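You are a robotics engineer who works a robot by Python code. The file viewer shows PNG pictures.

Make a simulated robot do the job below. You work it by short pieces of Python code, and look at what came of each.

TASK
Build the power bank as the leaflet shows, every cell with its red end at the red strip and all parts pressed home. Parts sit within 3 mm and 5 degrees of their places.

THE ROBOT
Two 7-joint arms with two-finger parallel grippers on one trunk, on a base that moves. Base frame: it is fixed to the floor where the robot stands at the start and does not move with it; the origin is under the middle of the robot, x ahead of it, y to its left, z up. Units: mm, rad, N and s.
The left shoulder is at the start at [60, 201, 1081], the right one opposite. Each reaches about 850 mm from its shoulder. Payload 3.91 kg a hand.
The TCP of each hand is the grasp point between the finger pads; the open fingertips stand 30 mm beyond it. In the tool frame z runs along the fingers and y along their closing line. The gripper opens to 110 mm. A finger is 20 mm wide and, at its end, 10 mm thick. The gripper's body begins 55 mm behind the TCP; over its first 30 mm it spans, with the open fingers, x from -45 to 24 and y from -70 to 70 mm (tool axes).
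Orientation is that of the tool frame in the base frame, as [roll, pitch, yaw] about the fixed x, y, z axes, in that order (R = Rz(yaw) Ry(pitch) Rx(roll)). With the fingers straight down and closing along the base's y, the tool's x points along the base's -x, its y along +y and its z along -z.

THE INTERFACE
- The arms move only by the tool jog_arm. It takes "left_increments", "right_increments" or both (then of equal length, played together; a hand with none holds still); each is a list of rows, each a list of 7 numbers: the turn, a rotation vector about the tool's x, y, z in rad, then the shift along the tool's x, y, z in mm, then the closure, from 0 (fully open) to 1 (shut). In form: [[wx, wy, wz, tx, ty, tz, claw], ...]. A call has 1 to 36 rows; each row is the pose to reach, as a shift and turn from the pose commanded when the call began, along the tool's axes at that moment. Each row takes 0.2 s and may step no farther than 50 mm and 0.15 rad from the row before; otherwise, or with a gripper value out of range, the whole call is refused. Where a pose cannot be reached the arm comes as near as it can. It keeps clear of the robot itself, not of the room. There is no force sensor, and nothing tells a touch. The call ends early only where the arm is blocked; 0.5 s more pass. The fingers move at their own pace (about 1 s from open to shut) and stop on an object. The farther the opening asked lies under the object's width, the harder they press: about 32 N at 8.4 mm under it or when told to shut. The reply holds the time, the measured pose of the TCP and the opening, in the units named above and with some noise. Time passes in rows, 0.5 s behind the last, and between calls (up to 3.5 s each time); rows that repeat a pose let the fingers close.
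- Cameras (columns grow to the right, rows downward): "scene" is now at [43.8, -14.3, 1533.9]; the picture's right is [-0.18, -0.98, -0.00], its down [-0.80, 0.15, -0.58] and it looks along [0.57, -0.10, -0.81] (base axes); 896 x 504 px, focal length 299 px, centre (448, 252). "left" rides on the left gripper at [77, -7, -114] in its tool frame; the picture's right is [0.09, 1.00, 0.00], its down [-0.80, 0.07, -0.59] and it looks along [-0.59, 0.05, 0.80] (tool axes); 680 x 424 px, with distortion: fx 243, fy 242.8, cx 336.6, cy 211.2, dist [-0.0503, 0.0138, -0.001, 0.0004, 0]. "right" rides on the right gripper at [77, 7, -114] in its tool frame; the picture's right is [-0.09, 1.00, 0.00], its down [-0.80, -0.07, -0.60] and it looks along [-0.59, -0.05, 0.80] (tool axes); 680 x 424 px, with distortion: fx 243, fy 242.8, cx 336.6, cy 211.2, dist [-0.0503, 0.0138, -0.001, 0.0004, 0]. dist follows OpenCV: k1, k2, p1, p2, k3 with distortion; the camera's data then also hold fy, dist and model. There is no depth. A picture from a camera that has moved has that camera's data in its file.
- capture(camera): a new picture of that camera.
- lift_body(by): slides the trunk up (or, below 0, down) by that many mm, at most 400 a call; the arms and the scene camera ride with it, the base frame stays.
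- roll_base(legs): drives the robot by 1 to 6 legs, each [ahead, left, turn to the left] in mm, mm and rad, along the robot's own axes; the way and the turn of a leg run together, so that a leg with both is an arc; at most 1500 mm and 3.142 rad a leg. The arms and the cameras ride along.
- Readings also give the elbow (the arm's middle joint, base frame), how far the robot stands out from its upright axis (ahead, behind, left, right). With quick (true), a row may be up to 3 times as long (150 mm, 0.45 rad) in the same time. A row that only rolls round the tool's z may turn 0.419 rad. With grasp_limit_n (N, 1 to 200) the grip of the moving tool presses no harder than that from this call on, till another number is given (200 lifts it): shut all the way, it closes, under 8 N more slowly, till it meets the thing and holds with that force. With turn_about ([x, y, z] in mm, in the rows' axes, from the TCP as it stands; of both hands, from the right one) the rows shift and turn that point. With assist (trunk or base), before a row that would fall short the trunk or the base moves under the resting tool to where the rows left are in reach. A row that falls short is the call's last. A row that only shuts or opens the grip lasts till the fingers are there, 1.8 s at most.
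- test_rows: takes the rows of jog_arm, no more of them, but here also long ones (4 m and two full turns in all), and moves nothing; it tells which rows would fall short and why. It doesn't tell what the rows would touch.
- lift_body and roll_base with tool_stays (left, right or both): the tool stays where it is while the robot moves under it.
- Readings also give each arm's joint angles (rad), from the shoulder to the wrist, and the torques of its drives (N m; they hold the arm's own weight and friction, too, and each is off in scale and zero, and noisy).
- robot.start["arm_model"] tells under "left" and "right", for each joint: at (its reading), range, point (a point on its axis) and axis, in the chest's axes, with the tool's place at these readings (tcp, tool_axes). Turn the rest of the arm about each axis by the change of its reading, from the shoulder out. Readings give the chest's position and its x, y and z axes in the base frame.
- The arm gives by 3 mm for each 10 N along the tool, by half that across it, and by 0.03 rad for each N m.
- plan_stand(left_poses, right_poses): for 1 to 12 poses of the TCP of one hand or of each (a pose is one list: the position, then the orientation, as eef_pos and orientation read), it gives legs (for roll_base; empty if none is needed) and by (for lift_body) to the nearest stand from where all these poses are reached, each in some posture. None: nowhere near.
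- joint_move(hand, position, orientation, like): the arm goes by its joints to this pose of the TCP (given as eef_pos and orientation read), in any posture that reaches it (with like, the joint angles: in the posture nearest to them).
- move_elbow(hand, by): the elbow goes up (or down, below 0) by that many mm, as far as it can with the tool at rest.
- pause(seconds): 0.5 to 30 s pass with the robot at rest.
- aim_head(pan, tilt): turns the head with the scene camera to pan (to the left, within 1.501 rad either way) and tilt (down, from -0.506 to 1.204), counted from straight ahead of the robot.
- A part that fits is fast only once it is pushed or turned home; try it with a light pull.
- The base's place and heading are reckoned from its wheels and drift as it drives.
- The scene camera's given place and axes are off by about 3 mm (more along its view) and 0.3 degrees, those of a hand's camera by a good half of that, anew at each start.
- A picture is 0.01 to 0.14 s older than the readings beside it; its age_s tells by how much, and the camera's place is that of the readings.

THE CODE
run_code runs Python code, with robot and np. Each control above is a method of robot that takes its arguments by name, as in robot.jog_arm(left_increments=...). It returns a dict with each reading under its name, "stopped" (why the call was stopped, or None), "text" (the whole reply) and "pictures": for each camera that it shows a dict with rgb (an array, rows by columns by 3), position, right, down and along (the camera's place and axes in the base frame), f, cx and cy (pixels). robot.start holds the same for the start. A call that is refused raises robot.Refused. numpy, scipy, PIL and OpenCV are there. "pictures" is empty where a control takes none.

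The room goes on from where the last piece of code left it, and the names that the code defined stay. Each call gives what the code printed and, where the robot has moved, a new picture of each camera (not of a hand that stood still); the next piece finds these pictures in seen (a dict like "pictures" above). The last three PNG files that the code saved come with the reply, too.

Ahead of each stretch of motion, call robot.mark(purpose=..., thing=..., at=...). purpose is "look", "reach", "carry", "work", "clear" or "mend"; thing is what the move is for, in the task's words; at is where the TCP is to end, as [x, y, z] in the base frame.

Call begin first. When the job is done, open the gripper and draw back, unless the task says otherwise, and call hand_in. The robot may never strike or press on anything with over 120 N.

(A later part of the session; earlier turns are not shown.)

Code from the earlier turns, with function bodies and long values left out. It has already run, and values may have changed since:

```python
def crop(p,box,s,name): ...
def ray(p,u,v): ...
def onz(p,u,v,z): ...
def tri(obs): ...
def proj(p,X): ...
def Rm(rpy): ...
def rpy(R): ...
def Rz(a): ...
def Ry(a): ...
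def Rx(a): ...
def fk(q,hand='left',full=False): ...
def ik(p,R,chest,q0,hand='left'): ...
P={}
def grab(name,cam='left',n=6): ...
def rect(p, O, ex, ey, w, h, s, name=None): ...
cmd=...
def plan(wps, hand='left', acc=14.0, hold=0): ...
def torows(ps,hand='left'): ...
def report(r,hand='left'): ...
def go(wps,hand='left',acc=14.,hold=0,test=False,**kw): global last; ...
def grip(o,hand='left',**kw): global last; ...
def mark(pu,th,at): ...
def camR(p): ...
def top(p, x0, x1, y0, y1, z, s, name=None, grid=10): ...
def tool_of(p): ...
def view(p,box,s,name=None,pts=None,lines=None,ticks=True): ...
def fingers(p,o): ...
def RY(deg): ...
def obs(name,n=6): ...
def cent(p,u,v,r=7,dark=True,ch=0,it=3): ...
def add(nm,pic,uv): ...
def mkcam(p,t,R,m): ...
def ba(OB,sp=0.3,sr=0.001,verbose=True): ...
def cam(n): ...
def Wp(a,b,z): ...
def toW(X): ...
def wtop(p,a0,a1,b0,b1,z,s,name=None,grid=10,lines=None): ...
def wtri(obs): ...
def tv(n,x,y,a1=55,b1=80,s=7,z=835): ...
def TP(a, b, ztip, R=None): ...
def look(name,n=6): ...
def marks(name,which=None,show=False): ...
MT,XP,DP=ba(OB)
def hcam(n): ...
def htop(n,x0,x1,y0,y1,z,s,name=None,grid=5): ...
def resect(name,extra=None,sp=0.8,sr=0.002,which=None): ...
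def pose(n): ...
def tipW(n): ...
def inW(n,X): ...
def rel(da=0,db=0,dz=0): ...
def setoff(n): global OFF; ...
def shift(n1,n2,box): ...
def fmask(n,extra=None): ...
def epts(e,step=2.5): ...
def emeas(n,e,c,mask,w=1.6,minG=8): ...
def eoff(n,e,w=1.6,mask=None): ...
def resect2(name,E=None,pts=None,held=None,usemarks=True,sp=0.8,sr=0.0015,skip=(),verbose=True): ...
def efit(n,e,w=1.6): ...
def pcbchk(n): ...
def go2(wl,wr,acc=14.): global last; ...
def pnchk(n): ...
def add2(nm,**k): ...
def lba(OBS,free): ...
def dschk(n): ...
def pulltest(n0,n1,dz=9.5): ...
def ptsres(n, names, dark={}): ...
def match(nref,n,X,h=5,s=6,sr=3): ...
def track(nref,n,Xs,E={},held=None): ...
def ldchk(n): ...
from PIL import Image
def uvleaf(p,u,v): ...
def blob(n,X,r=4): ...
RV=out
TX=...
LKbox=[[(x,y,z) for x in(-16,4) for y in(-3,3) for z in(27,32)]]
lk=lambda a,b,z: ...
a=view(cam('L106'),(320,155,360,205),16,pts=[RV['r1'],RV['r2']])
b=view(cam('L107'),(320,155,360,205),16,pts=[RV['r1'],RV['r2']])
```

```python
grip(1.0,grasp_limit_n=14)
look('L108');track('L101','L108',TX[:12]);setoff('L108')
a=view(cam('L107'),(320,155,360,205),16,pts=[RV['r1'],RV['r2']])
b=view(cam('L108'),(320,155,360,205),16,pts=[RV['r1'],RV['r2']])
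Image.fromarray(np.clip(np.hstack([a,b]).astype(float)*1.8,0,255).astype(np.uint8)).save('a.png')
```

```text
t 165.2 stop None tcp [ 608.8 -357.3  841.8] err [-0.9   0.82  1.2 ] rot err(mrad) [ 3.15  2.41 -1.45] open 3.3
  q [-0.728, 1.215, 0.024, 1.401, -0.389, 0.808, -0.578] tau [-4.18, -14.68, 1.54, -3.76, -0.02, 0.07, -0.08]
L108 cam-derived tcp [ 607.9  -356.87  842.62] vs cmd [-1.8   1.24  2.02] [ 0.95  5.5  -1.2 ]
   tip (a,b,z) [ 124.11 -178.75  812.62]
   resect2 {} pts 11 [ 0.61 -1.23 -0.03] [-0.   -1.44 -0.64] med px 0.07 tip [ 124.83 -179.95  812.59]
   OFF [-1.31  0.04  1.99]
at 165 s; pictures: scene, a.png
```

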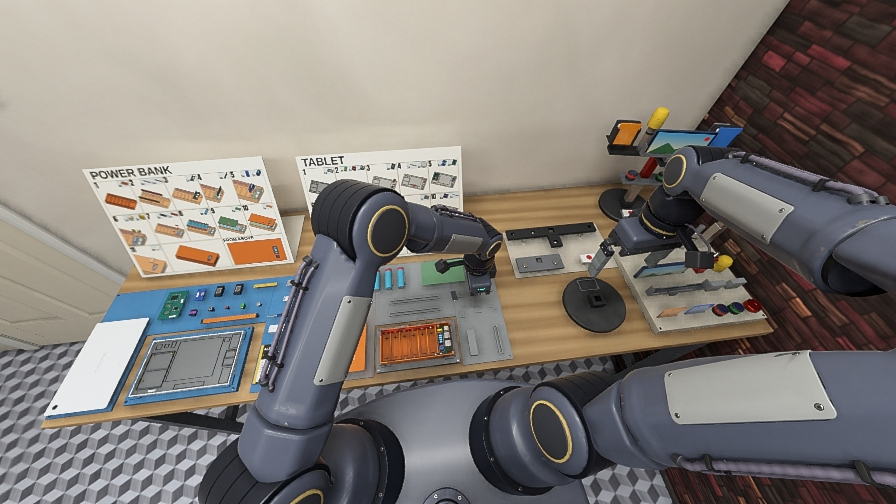

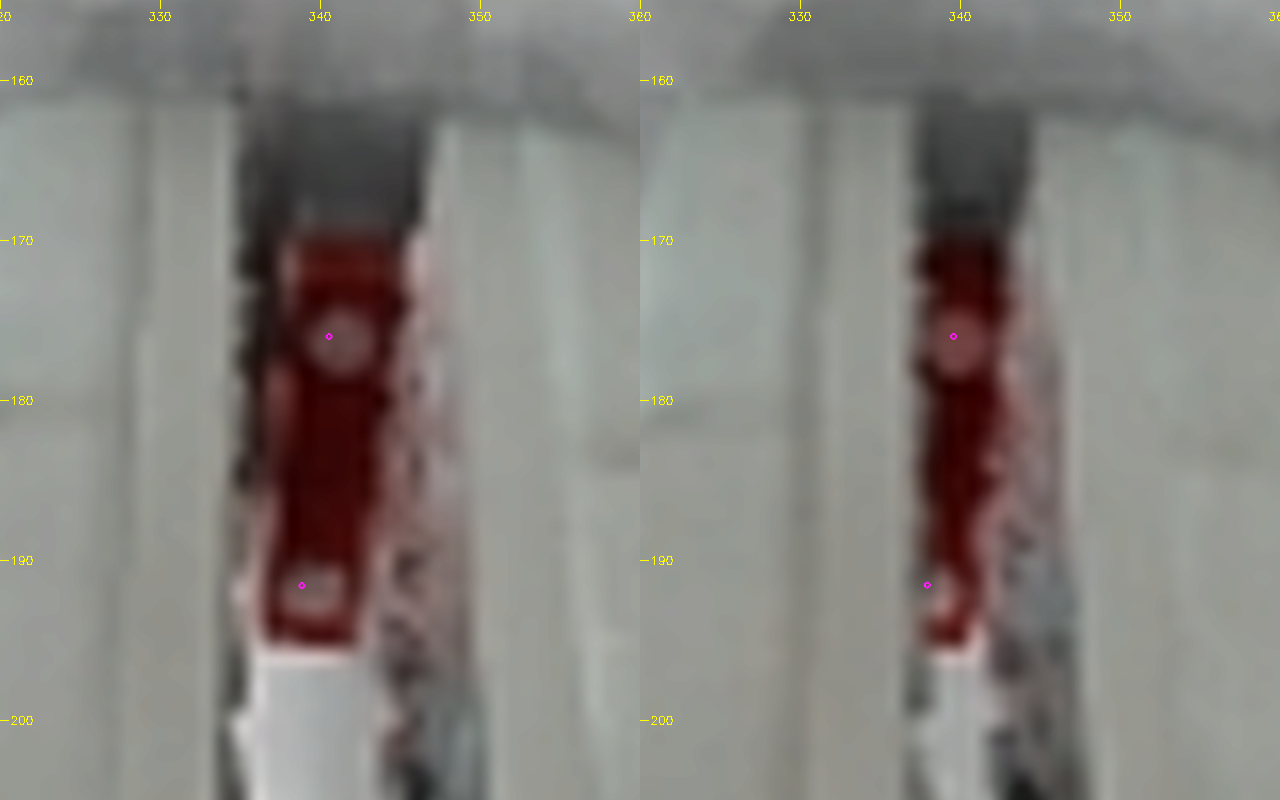

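```python
p0=cmd['left'][0].copy()
OFF=np.array([-1.1,0.2,2.7])
p1=TP(34.4,-62.0,838.0)
mark('carry','red link',TP(34.4,-62.0,835))
wps=[dict(p=p0+[0,0,38],v=16,b=22),dict(p=TP(38,-65,851),b=8),dict(p=p1,v=8)]
go(wps,hold=1)
look('L109');resect2('L109',held=LKbox);setoff('L109')
view(cam('L109'),(305,140,375,210),12,'a.png',lines=[[Wp(37.65,-30,834.6),Wp(37.65,-80,834.6)]]);
```

```text
t 167.5 stop None tcp [ 523.4 -235.   864.8] err [-2.8   0.18 -0.5 ] rot err(mrad) [ 3.27  4.4  -1.45] open 3.3
  q [-0.735, 0.888, -0.066, 2.002, -0.442, 0.525, -0.525] tau [-3.34, -10.92, 0.78, -2.08, -0.06, -0.06, -0.02]
L109 cam-derived tcp [ 524.32 -234.86  865.47] vs cmd [-1.89  0.32  0.17] [ 2.83  4.37 -1.33]
   tip (a,b,z) [ 33.47 -61.85 835.47]
   resect2 {'farO': 30, 'farI': 31, 'nearO': 49, 'nearI': 48, 'partL': 17, 'partR': 17, 'postNO': 3, 'postNI': 3, 'postNa': 3} pts 8 [ 0.57 -0.51  0.59] [-0.44 -0.06  1.31] med px 0.16 tip [ 34.07 -62.34 836.07]
   OFF [-1.45 -0.12  0.77]
at 168 s; pictures: scene, left, a.png
```

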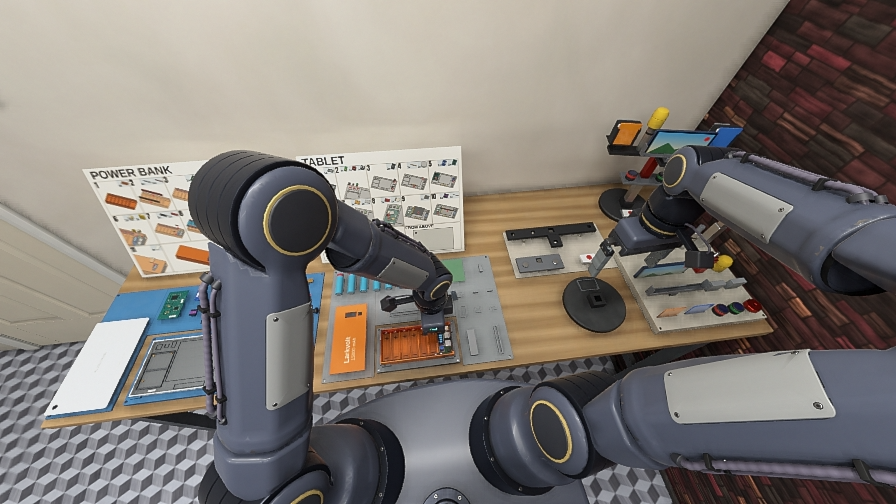

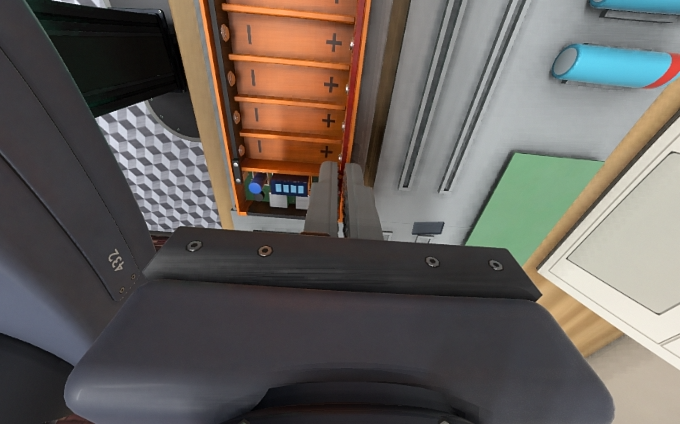

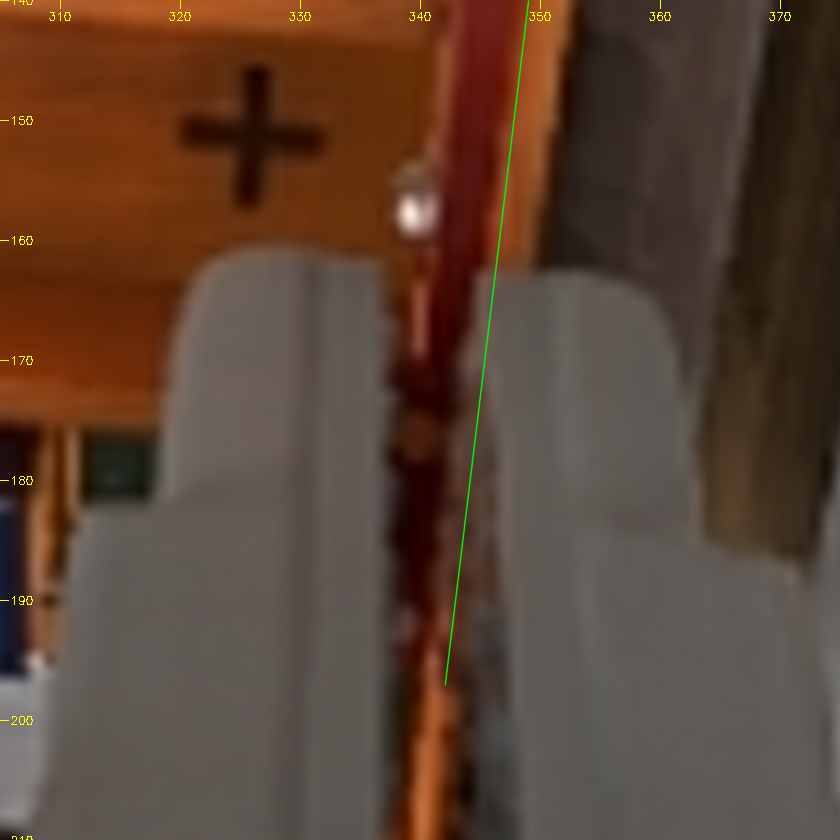

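```python
go([dict(p=rel(0.15,0.1,-1.9),v=2)],hold=0)
look('L110');resect2('L110',held=LKbox);setoff('L110')
print(inW('L110',[(3.8,0.3,27.8),(-14.2,0.3,27.8)]))
view(cam('L110'),(305,140,375,210),12,'a.png',lines=[[Wp(37.65,-30,834.6),Wp(37.65,-80,834.6)]]);
```

```text
t 168.2 stop None tcp [ 524.6 -235.3  863.6] err [-1.76 -0.22  0.2 ] rot err(mrad) [ 3.15  2.41 -1.45] open 3.3
  q [-0.737, 0.892, -0.066, 2.0, -0.443, 0.522, -0.524] tau [-2.4, -10.46, 0.95, -1.84, -0.1, -0.04, -0.09]
L110 cam-derived tcp [ 523.25 -234.23  865.11] vs cmd [-3.11  0.86  1.71] [ 2.29  4.46 -3.36]
   tip (a,b,z) [ 32.37 -61.3  835.11]
   resect2 {'farO': 30, 'farI': 31, 'nearO': 48, 'nearI': 47, 'partL': 17, 'partR': 17, 'postNO': 3, 'postNI': 3, 'postNa': 3} pts 8 [ 1.52 -1.57 -0.  ] [-0.59 -0.17  3.32] med px 0.11 tip [ 33.98 -62.8  835.11]
   OFF [-1.72 -0.66  1.71]
[[ 34.29 -59.   837.32]
 [ 34.29 -77.   837.29]]
at 168 s; pictures: scene, a.png
```

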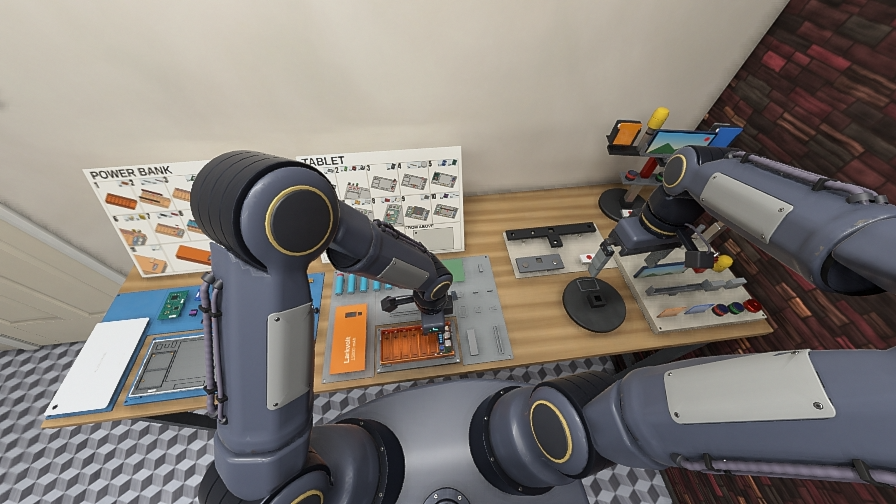

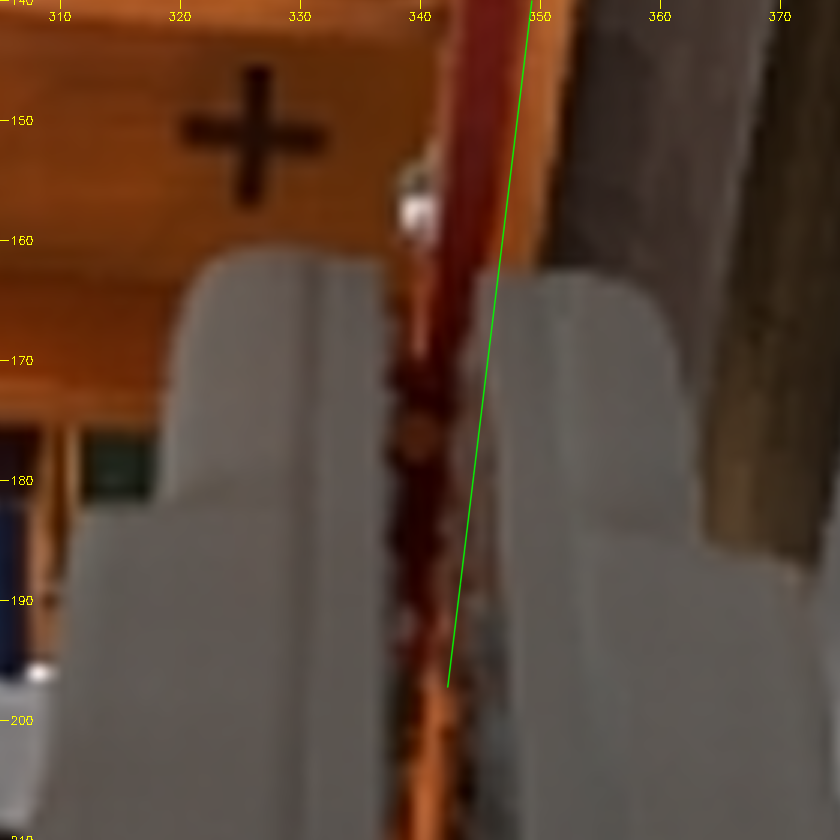

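```python
go([dict(p=rel(0.35,0.4,0.8),v=2)],hold=0)
look('L111');resect2('L111',held=LKbox);setoff('L111')
print(inW('L111',[(3.8,0.3,27.8),(-14.2,0.3,27.8)]))
view(cam('L111'),(305,140,375,210),12,'a.png',lines=[[Wp(37.65,-30,834.6),Wp(37.65,-80,834.6)]]);
```

```text
t 168.8 stop None tcp [ 525.4 -235.2  864.1] err [-1.33 -0.49 -0.1 ] rot err(mrad) [ 3.15  2.41 -1.45] open 3.3
  q [-0.733, 0.89, -0.066, 1.998, -0.443, 0.525, -0.527] tau [-2.57, -11.03, 1.06, -2.04, -0.03, 0.1, -0.1]
L111 cam-derived tcp [ 525.71 -235.87  866.34] vs cmd [-1.02 -1.16  2.14] [ 1.9   4.43 -2.62]
   tip (a,b,z) [ 34.92 -62.81 836.34]
   resect2 {'farO': 30, 'farI': 31, 'nearO': 49, 'nearI': 47, 'partL': 18, 'partR': 17, 'postNO': 3, 'postNI': 3, 'postNa': 3} pts 8 [ 0.22  0.11 -0.75] [-0.35 -0.41  1.32] med px 0.2 tip [ 35.16 -62.69 835.6 ]
   OFF [-0.92 -1.01  1.4 ]
[[ 35.47 -58.9  837.8 ]
 [ 35.45 -76.9  837.78]]
at 169 s; pictures: scene, a.png
```

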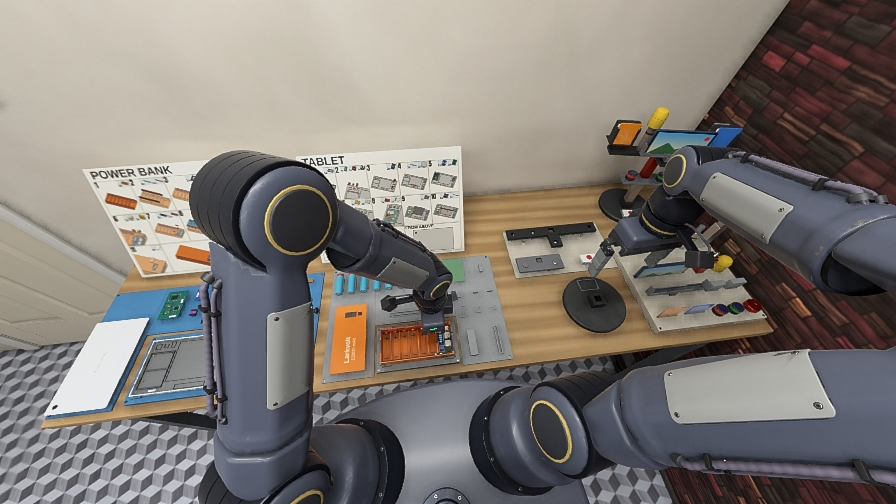

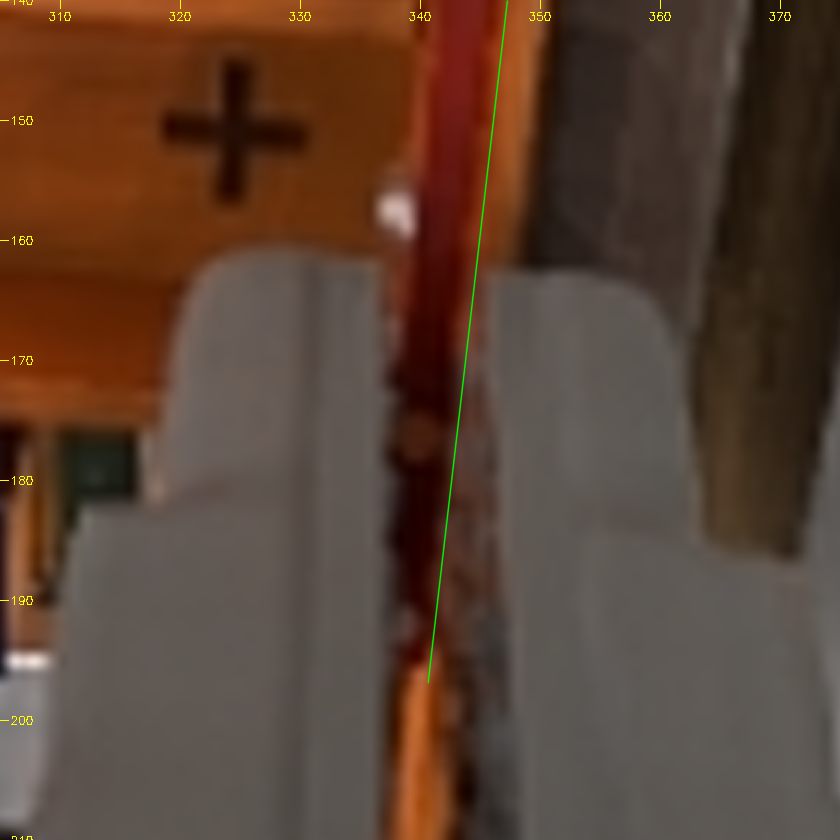

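```python
go([dict(p=rel(-0.3,0.2,-0.25),v=2)],hold=0)
look('L112');resect2('L112',held=LKbox);setoff('L112')
print(inW('L112',[(3.8,0.3,27.8),(-14.2,0.3,27.8)]))
view(cam('L112'),(305,140,375,210),12,'a.png',lines=[[Wp(37.65,-30,834.6),Wp(37.65,-80,834.6)]]);
```

```text
t 169.3 stop None tcp [ 525.2 -233.2  866. ] err [-1.25  1.29  2.05] rot err(mrad) [ 3.15  2.41 -1.45] open 3.3
  q [-0.733, 0.887, -0.066, 2.002, -0.443, 0.525, -0.527] tau [-3.49, -10.88, 0.68, -2.01, -0.08, -0.08, -0.03]
L112 cam-derived tcp [ 524.69 -235.82  866.25] vs cmd [-1.76 -1.33  2.3 ] [ 3.17  5.02 -2.11]
   tip (a,b,z) [ 33.88 -62.78 836.25]
   resect2 {'farO': 30, 'farI': 30, 'nearO': 49, 'nearI': 48, 'partL': 15, 'partR': 17, 'postNO': 3, 'postNI': 3, 'postNa': 3} pts 8 [ 0.42  0.76 -0.13] [-0.02 -0.16  1.55] med px 0.11 tip [ 34.25 -62.   836.11]
   OFF [-1.49 -0.48  2.16]
[[ 34.57 -58.2  838.32]
 [ 34.56 -76.2  838.27]]
at 169 s; pictures: scene, a.png
```

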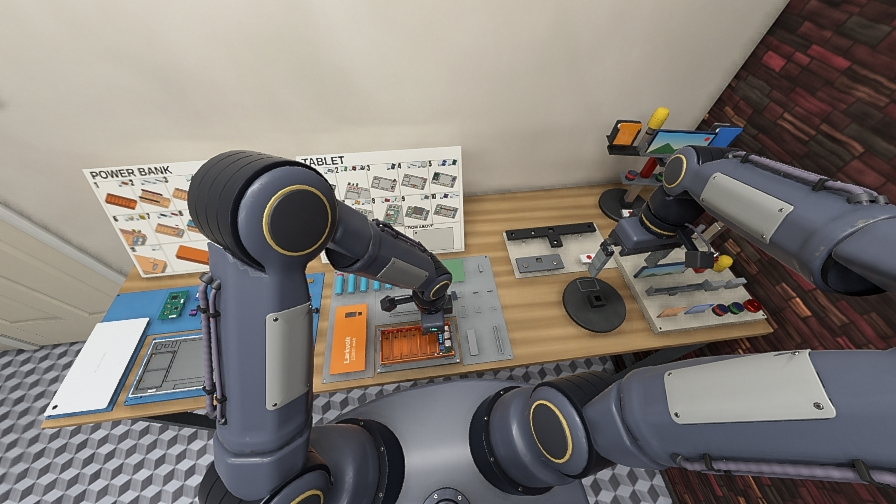

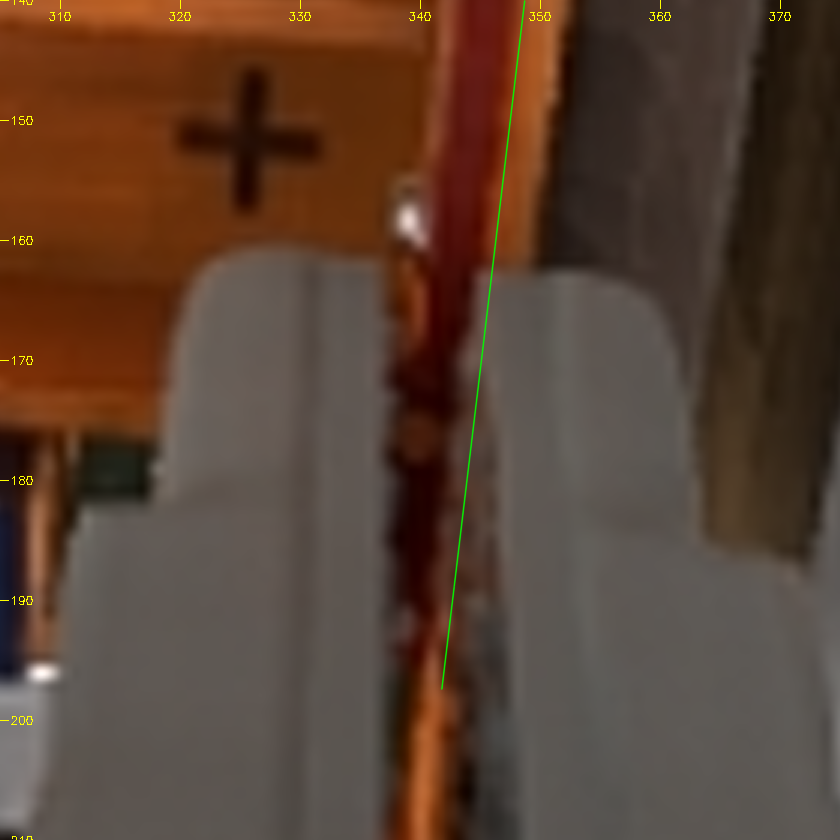

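```python
mark('clear','red link',rel(0,0,-0.4))
go([dict(p=rel(0,0,-0.4),o=7.5,v=2)],hold=1)
look('L113');resect2('L113',held=LKbox);setoff('L113')
a=view(cam('L113'),(320,145,360,205),16)
b=view(cam('L113'),(320,145,360,205),16,lines=[lk(35.0,-67.3,833.6)])
Image.fromarray(np.clip(np.hstack([a,b]).astype(float)*1.6,0,255).astype(np.uint8)).save('a.png')
```

```text
t 170.8 stop None tcp [ 525.6 -233.5  866.1] err [-0.85  0.99  2.55] rot err(mrad) [ 2.78 -3.76  1.54] open 9.8
  q [-0.74, 0.887, -0.072, 2.002, -0.445, 0.524, -0.522] tau [-2.59, -9.99, 1.11, -2.43, -0.01, 0.07, -0.11]
L113 cam-derived tcp [ 525.33 -234.98  867.06] vs cmd [-1.12 -0.49  3.51] [ 4.44  0.28 -2.07]
   tip (a,b,z) [ 34.61 -61.86 837.06]
   resect2 {'farO': 33, 'farI': 34, 'nearO': 49, 'nearI': 48, 'partL': 18, 'partR': 16, 'postNO': 3, 'postFI': 2, 'postNI': 3, 'postNa': 3} pts 8 [-0.09 -0.29 -0.59] [-0.79 -0.72  1.44] med px 0.18 tip [ 34.56 -62.17 836.47]
   OFF [-1.19 -0.67  2.92]
at 171 s; pictures: scene, left, a.png
```

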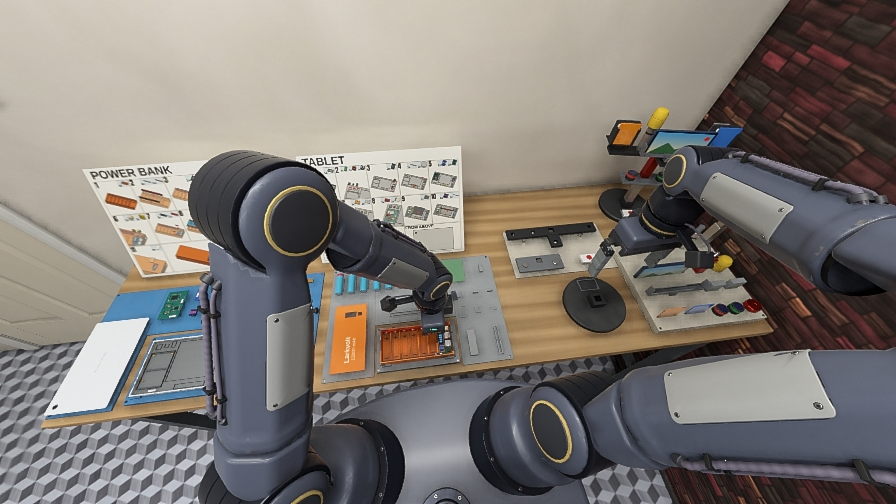

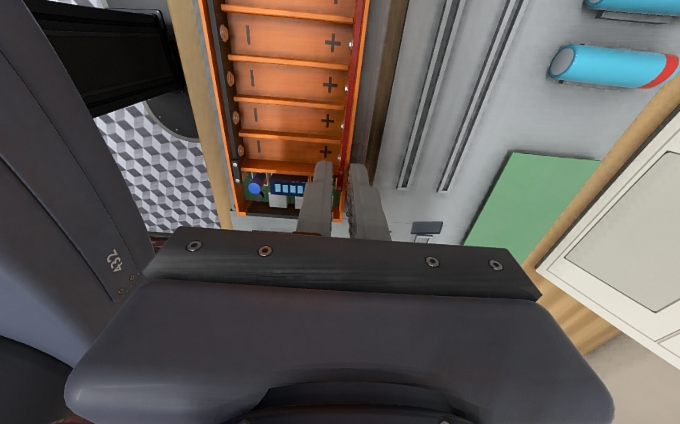

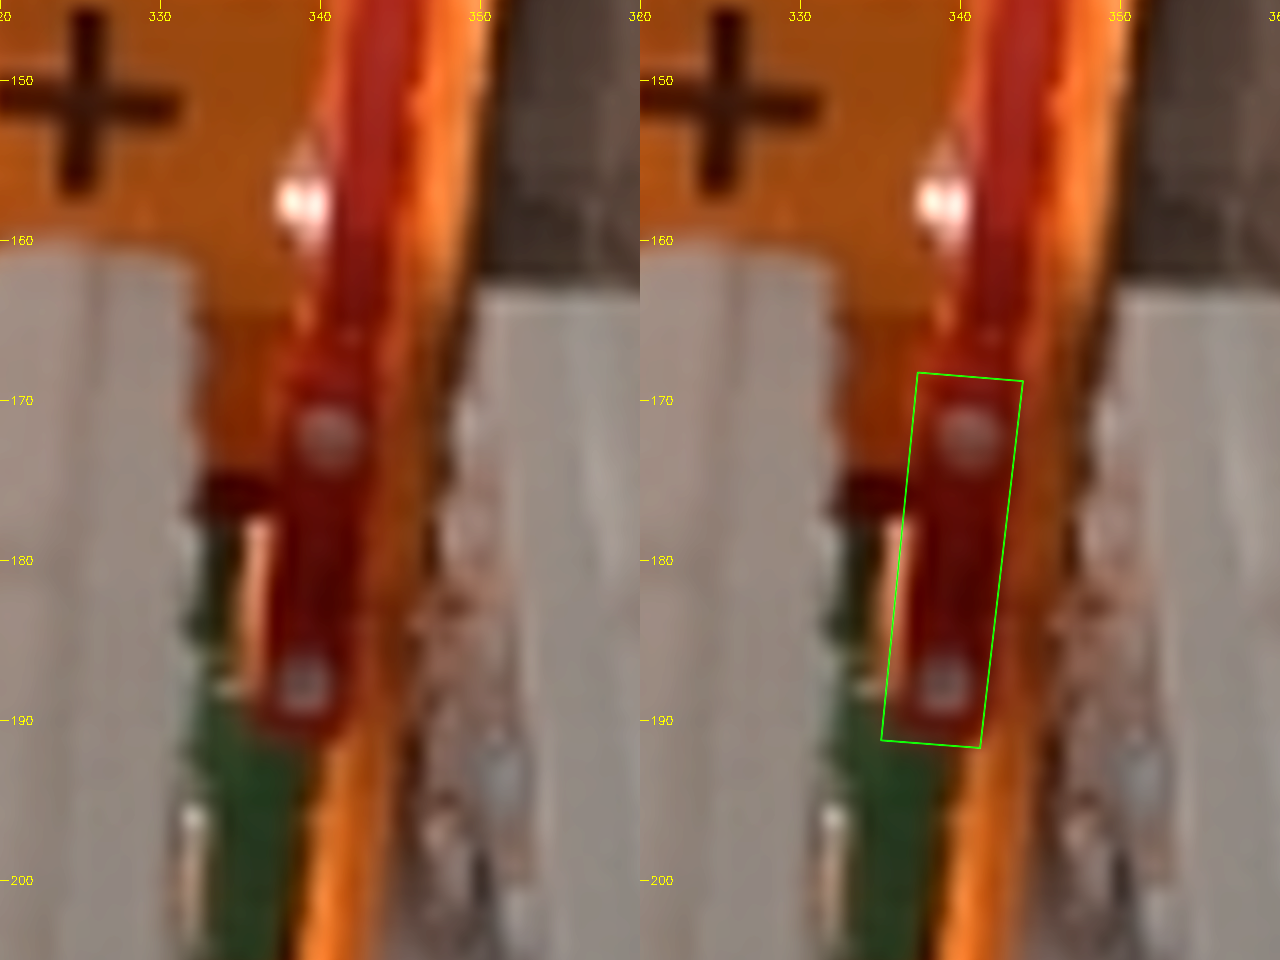

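```python
OFF=np.array([-1.3,-0.4,2.2])
mark('work','red link',TP(25.5,-64.5,833.5))
go([dict(p=TP(25.5,-64.5,837.3),o=0,v=4)],hold=1,grasp_limit_n=20)
look('L114');resect2('L114');setoff('L114')
view(cam('L114'),(305,140,385,210),11,'a.png',lines=[lk(35.0,-67.3,833.6)]);
```

```text
t 171.8 stop None tcp [ 516.9 -235.3  868.3] err [-0.47  1.24  3.2 ] rot err(mrad) [ 2.03  0.47 -1.45] open 0.2
  q [-0.756, 0.88, -0.068, 2.021, -0.442, 0.518, -0.506] tau [-2.71, -10.21, 0.93, -2.5, -0.03, 0.09, -0.11]
L114 cam-derived tcp [ 516.48 -235.41  866.64] vs cmd [-0.89  1.14  1.54] [ 3.34  3.38 -3.33]
   tip (a,b,z) [ 25.71 -62.85 836.64]
   resect2 {'farO': 31, 'farI': 32, 'nearO': 48, 'nearI': 47, 'partL': 14, 'partR': 18, 'postNO': 3, 'postNI': 3, 'postNa': 3} pts 8 [ 0.65 -1.24  1.24] [-0.16 -0.33  1.26] med px 0.13 tip [ 26.44 -64.05 837.88]
   OFF [-0.34 -0.    2.78]
at 172 s; pictures: scene, left, a.png
```

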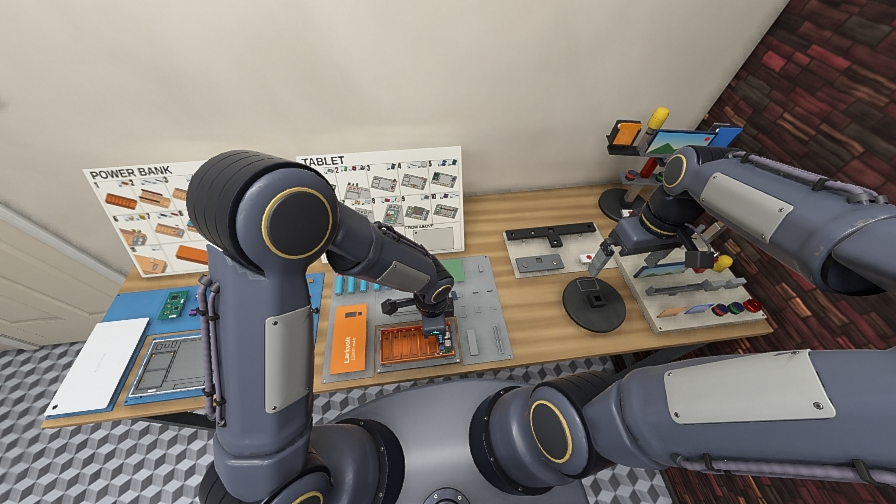

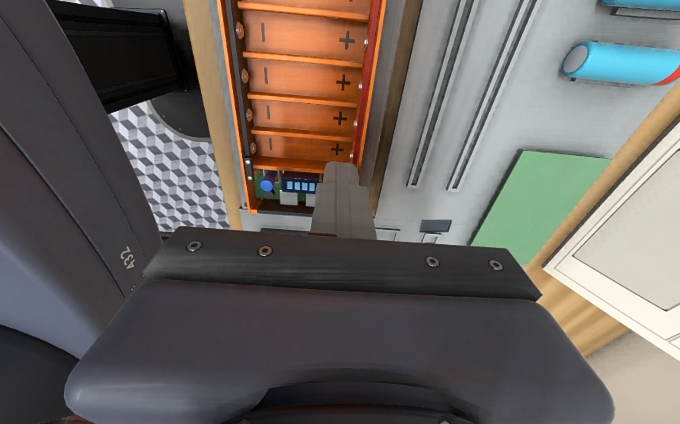

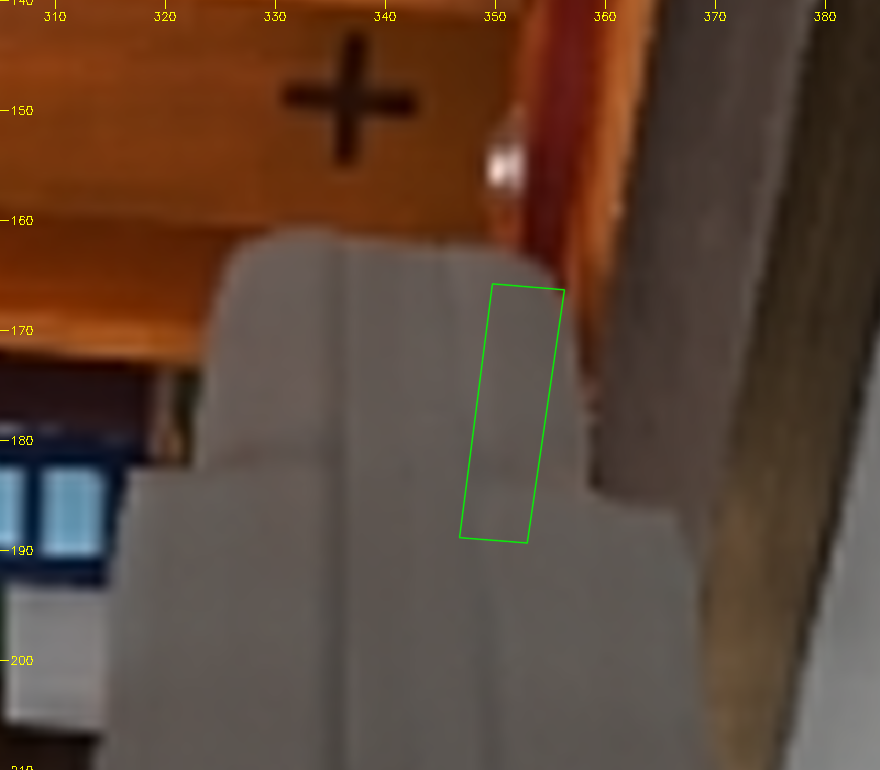

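```python
go([dict(p=rel(-0.6,0,-10.2),v=4)],hold=1)
look('L115');resect2('L115');setoff('L115')
view(cam('L115'),(305,140,385,210),11,'a.png',lines=[lk(35.0,-67.3,833.6)]);
```

```text
t 172.6 stop None tcp [ 517.4 -236.6  861.7] err [ 0.63 -0.09  6.8 ] rot err(mrad) [-0.39 -6.58  0.54] open 0.2
  q [-0.764, 0.895, -0.079, 2.023, -0.449, 0.492, -0.494] tau [-2.53, -4.89, 0.6, 0.66, 0.2, -0.21, -0.04]
L115 cam-derived tcp [ 517.13 -236.31  862.97] vs cmd [0.36 0.2  8.07] [ 0.62 -6.41  1.02]
   tip (a,b,z) [ 26.71 -63.77 832.97]
   resect2 {'farO': 30, 'farI': 30, 'nearO': 48, 'nearI': 47, 'partL': 14, 'partR': 15, 'postNO': 3, 'postNI': 3, 'postNa': 3} pts 8 [-0.27 -0.99  0.27] [-1.09 -0.38  0.33] med px 0.17 tip [ 26.51 -64.81 833.24]
   OFF [ 0.29 -0.8   8.34]
at 173 s; pictures: scene, left, a.png
```

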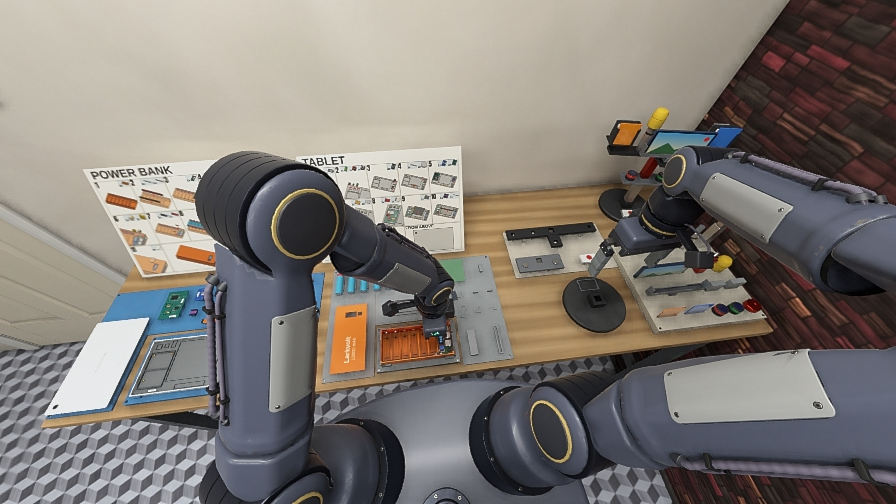

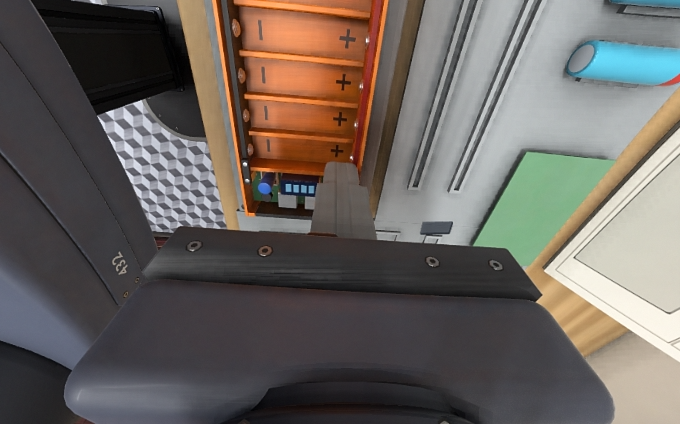

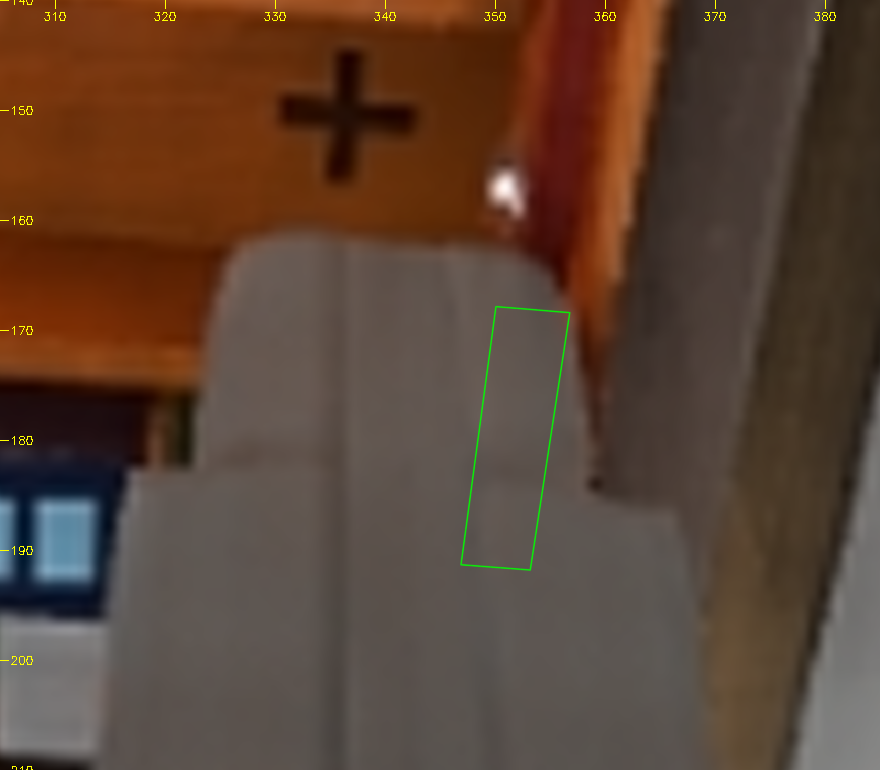

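```python
def cellwire(ac,bc,zc,r=9,h=32.5,c=None):
    t=np.linspace(0,2*np.pi,25)
    L=[[Wp(ac+s*h,bc+r*np.cos(x),zc+r*np.sin(x)) for x in t] for s in(-1,1)]
    if c is not None:
        w=toW(c['position']);d=np.array([w[1]-bc,w[2]-zc]);D=np.linalg.norm(d);a0=np.arctan2(d[1],d[0])
        for s in(-1,1):
            x=a0+s*np.arccos(r/D);L.append([Wp(ac+q*h,bc+r*np.cos(x),zc+r*np.sin(x)) for q in(-1,1)])
    return L
X=Wp(198.5,13,813.5);L=[]
for k in P:
    if k[0]!='L': continue
    c=cam(k);u,v=proj(c,X)[0];d=np.linalg.norm(c['position']-X)
    if 10<u<670 and 10<v<414 and (X-c['position'])@c['along']>0:
        m=fmask(k,None)
        if not m[int(v),int(u)]: L.append((round(d),k,int(u),int(v),toW(c['position']).round(),k in DP))
L.sort(key=lambda x:x[0])
for l in L[:30]: print(l)
a=view(cam('L113'),(535,0,680,105),7,lines=cellwire(198.5,13,813.5,c=cam('L113')))
b=view(cam('L113'),(535,0,680,105),7)
Image.fromarray(np.vstack([a,b])).save('a.png')
```

```text
(152, 'L82', 340, 136, array([199.,  63., 957.]), True)
(153, 'L81', 340, 136, array([199.,  64., 958.]), True)
(164, 'L80', 338, 132, array([201.,  64., 969.]), True)
(174, 'L16', 464, 143, array([116.,  59., 959.]), True)
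(175, 'L17', 465, 138, array([116.,  57., 961.]), True)
(194, 'L6', 514, 146, array([ 81.,  60., 961.]), True)
(194, 'L7', 513, 145, array([ 82.,  59., 961.]), True)
(205, 'L8', 501, 137, array([ 81.,  58., 975.]), True)
(222, 'L5', 485, 133, array([ 82.,  64., 996.]), True)
(238, 'L111', 617, 71, array([ 28.,  14., 980.]), True)
(239, 'L23', 552, 169, array([ 33.,  76., 974.]), True)
(239, 'L109', 617, 72, array([ 27.,  14., 980.]), True)
(239, 'L110', 620, 71, array([ 26.,  14., 979.]), True)
(239, 'L112', 617, 73, array([ 27.,  14., 980.]), True)
(240, 'L113', 614, 72, array([ 26.,  14., 981.]), True)
(244, 'L21', 558, 166, array([ 28.,  75., 976.]), True)
(244, 'L115', 634, 69, array([ 17.,  12., 977.]), True)
(246, 'L22', 557, 165, array([ 27.,  75., 978.]), True)
(246, 'L114', 628, 69, array([ 19.,  12., 982.]), True)
(247, 'L20', 556, 165, array([ 26.,  76., 979.]), True)
(249, 'L78', 669, 20, array([ 16., -11., 982.]), True)
(255, 'L19', 549, 157, array([ 25.,  74., 990.]), True)
(258, 'L18', 540, 155, array([ 27.,  75., 997.]), True)
(269, 'L55', 586, 215, array([ 104., -192.,  959.]), True)
(276, 'L54', 571, 207, array([ 103., -192.,  973.]), True)
(300, 'L11', 634, 175, array([-42.,  78., 980.]), True)
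(300, 'L12', 635, 174, array([-43.,  78., 979.]), True)
(300, 'L13', 635, 175, array([-43.,  78., 979.]), True)
(301, 'L14', 647, 178, array([-48.,  77., 974.]), True)
(302, 'L15', 646, 177, array([-49.,  77., 974.]), True)
at 173 s; pictures: a.png
```

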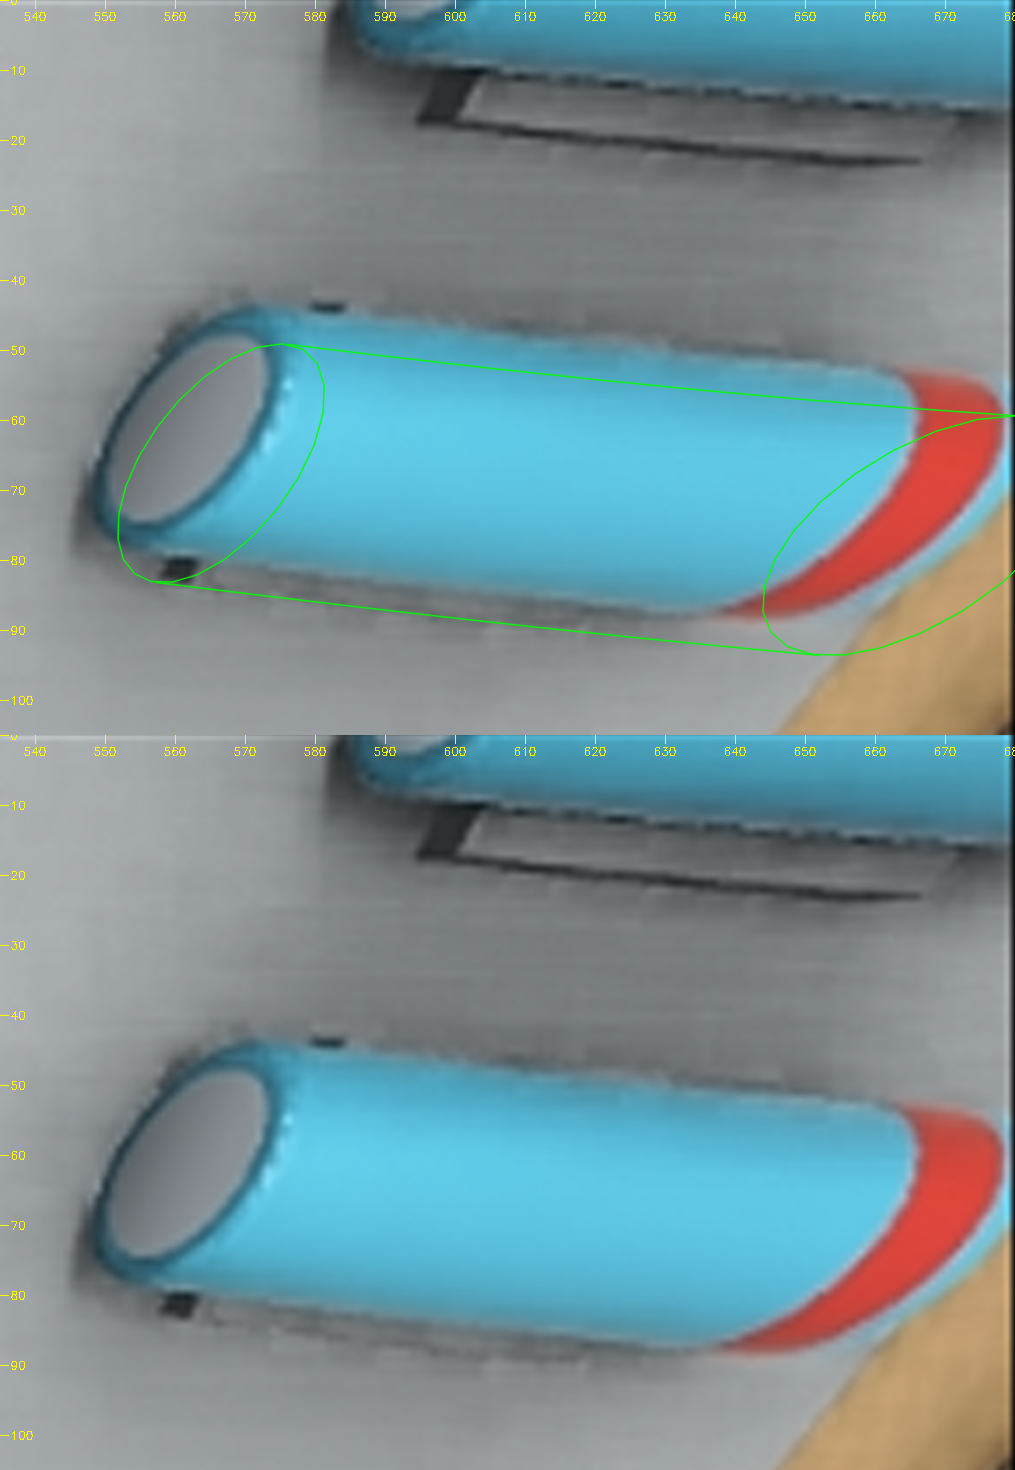

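```python
Image.fromarray(P['L80']['rgb']).resize((1360,848),Image.LANCZOS).save('a.png')
wtop('L80',155,245,-15,110,813,9,'b.png');
Image.fromarray(P['L5']['rgb']).resize((1360,848),Image.LANCZOS).save('c.png')
```

```text
at 173 s; pictures: a.png, b.png, c.png
```

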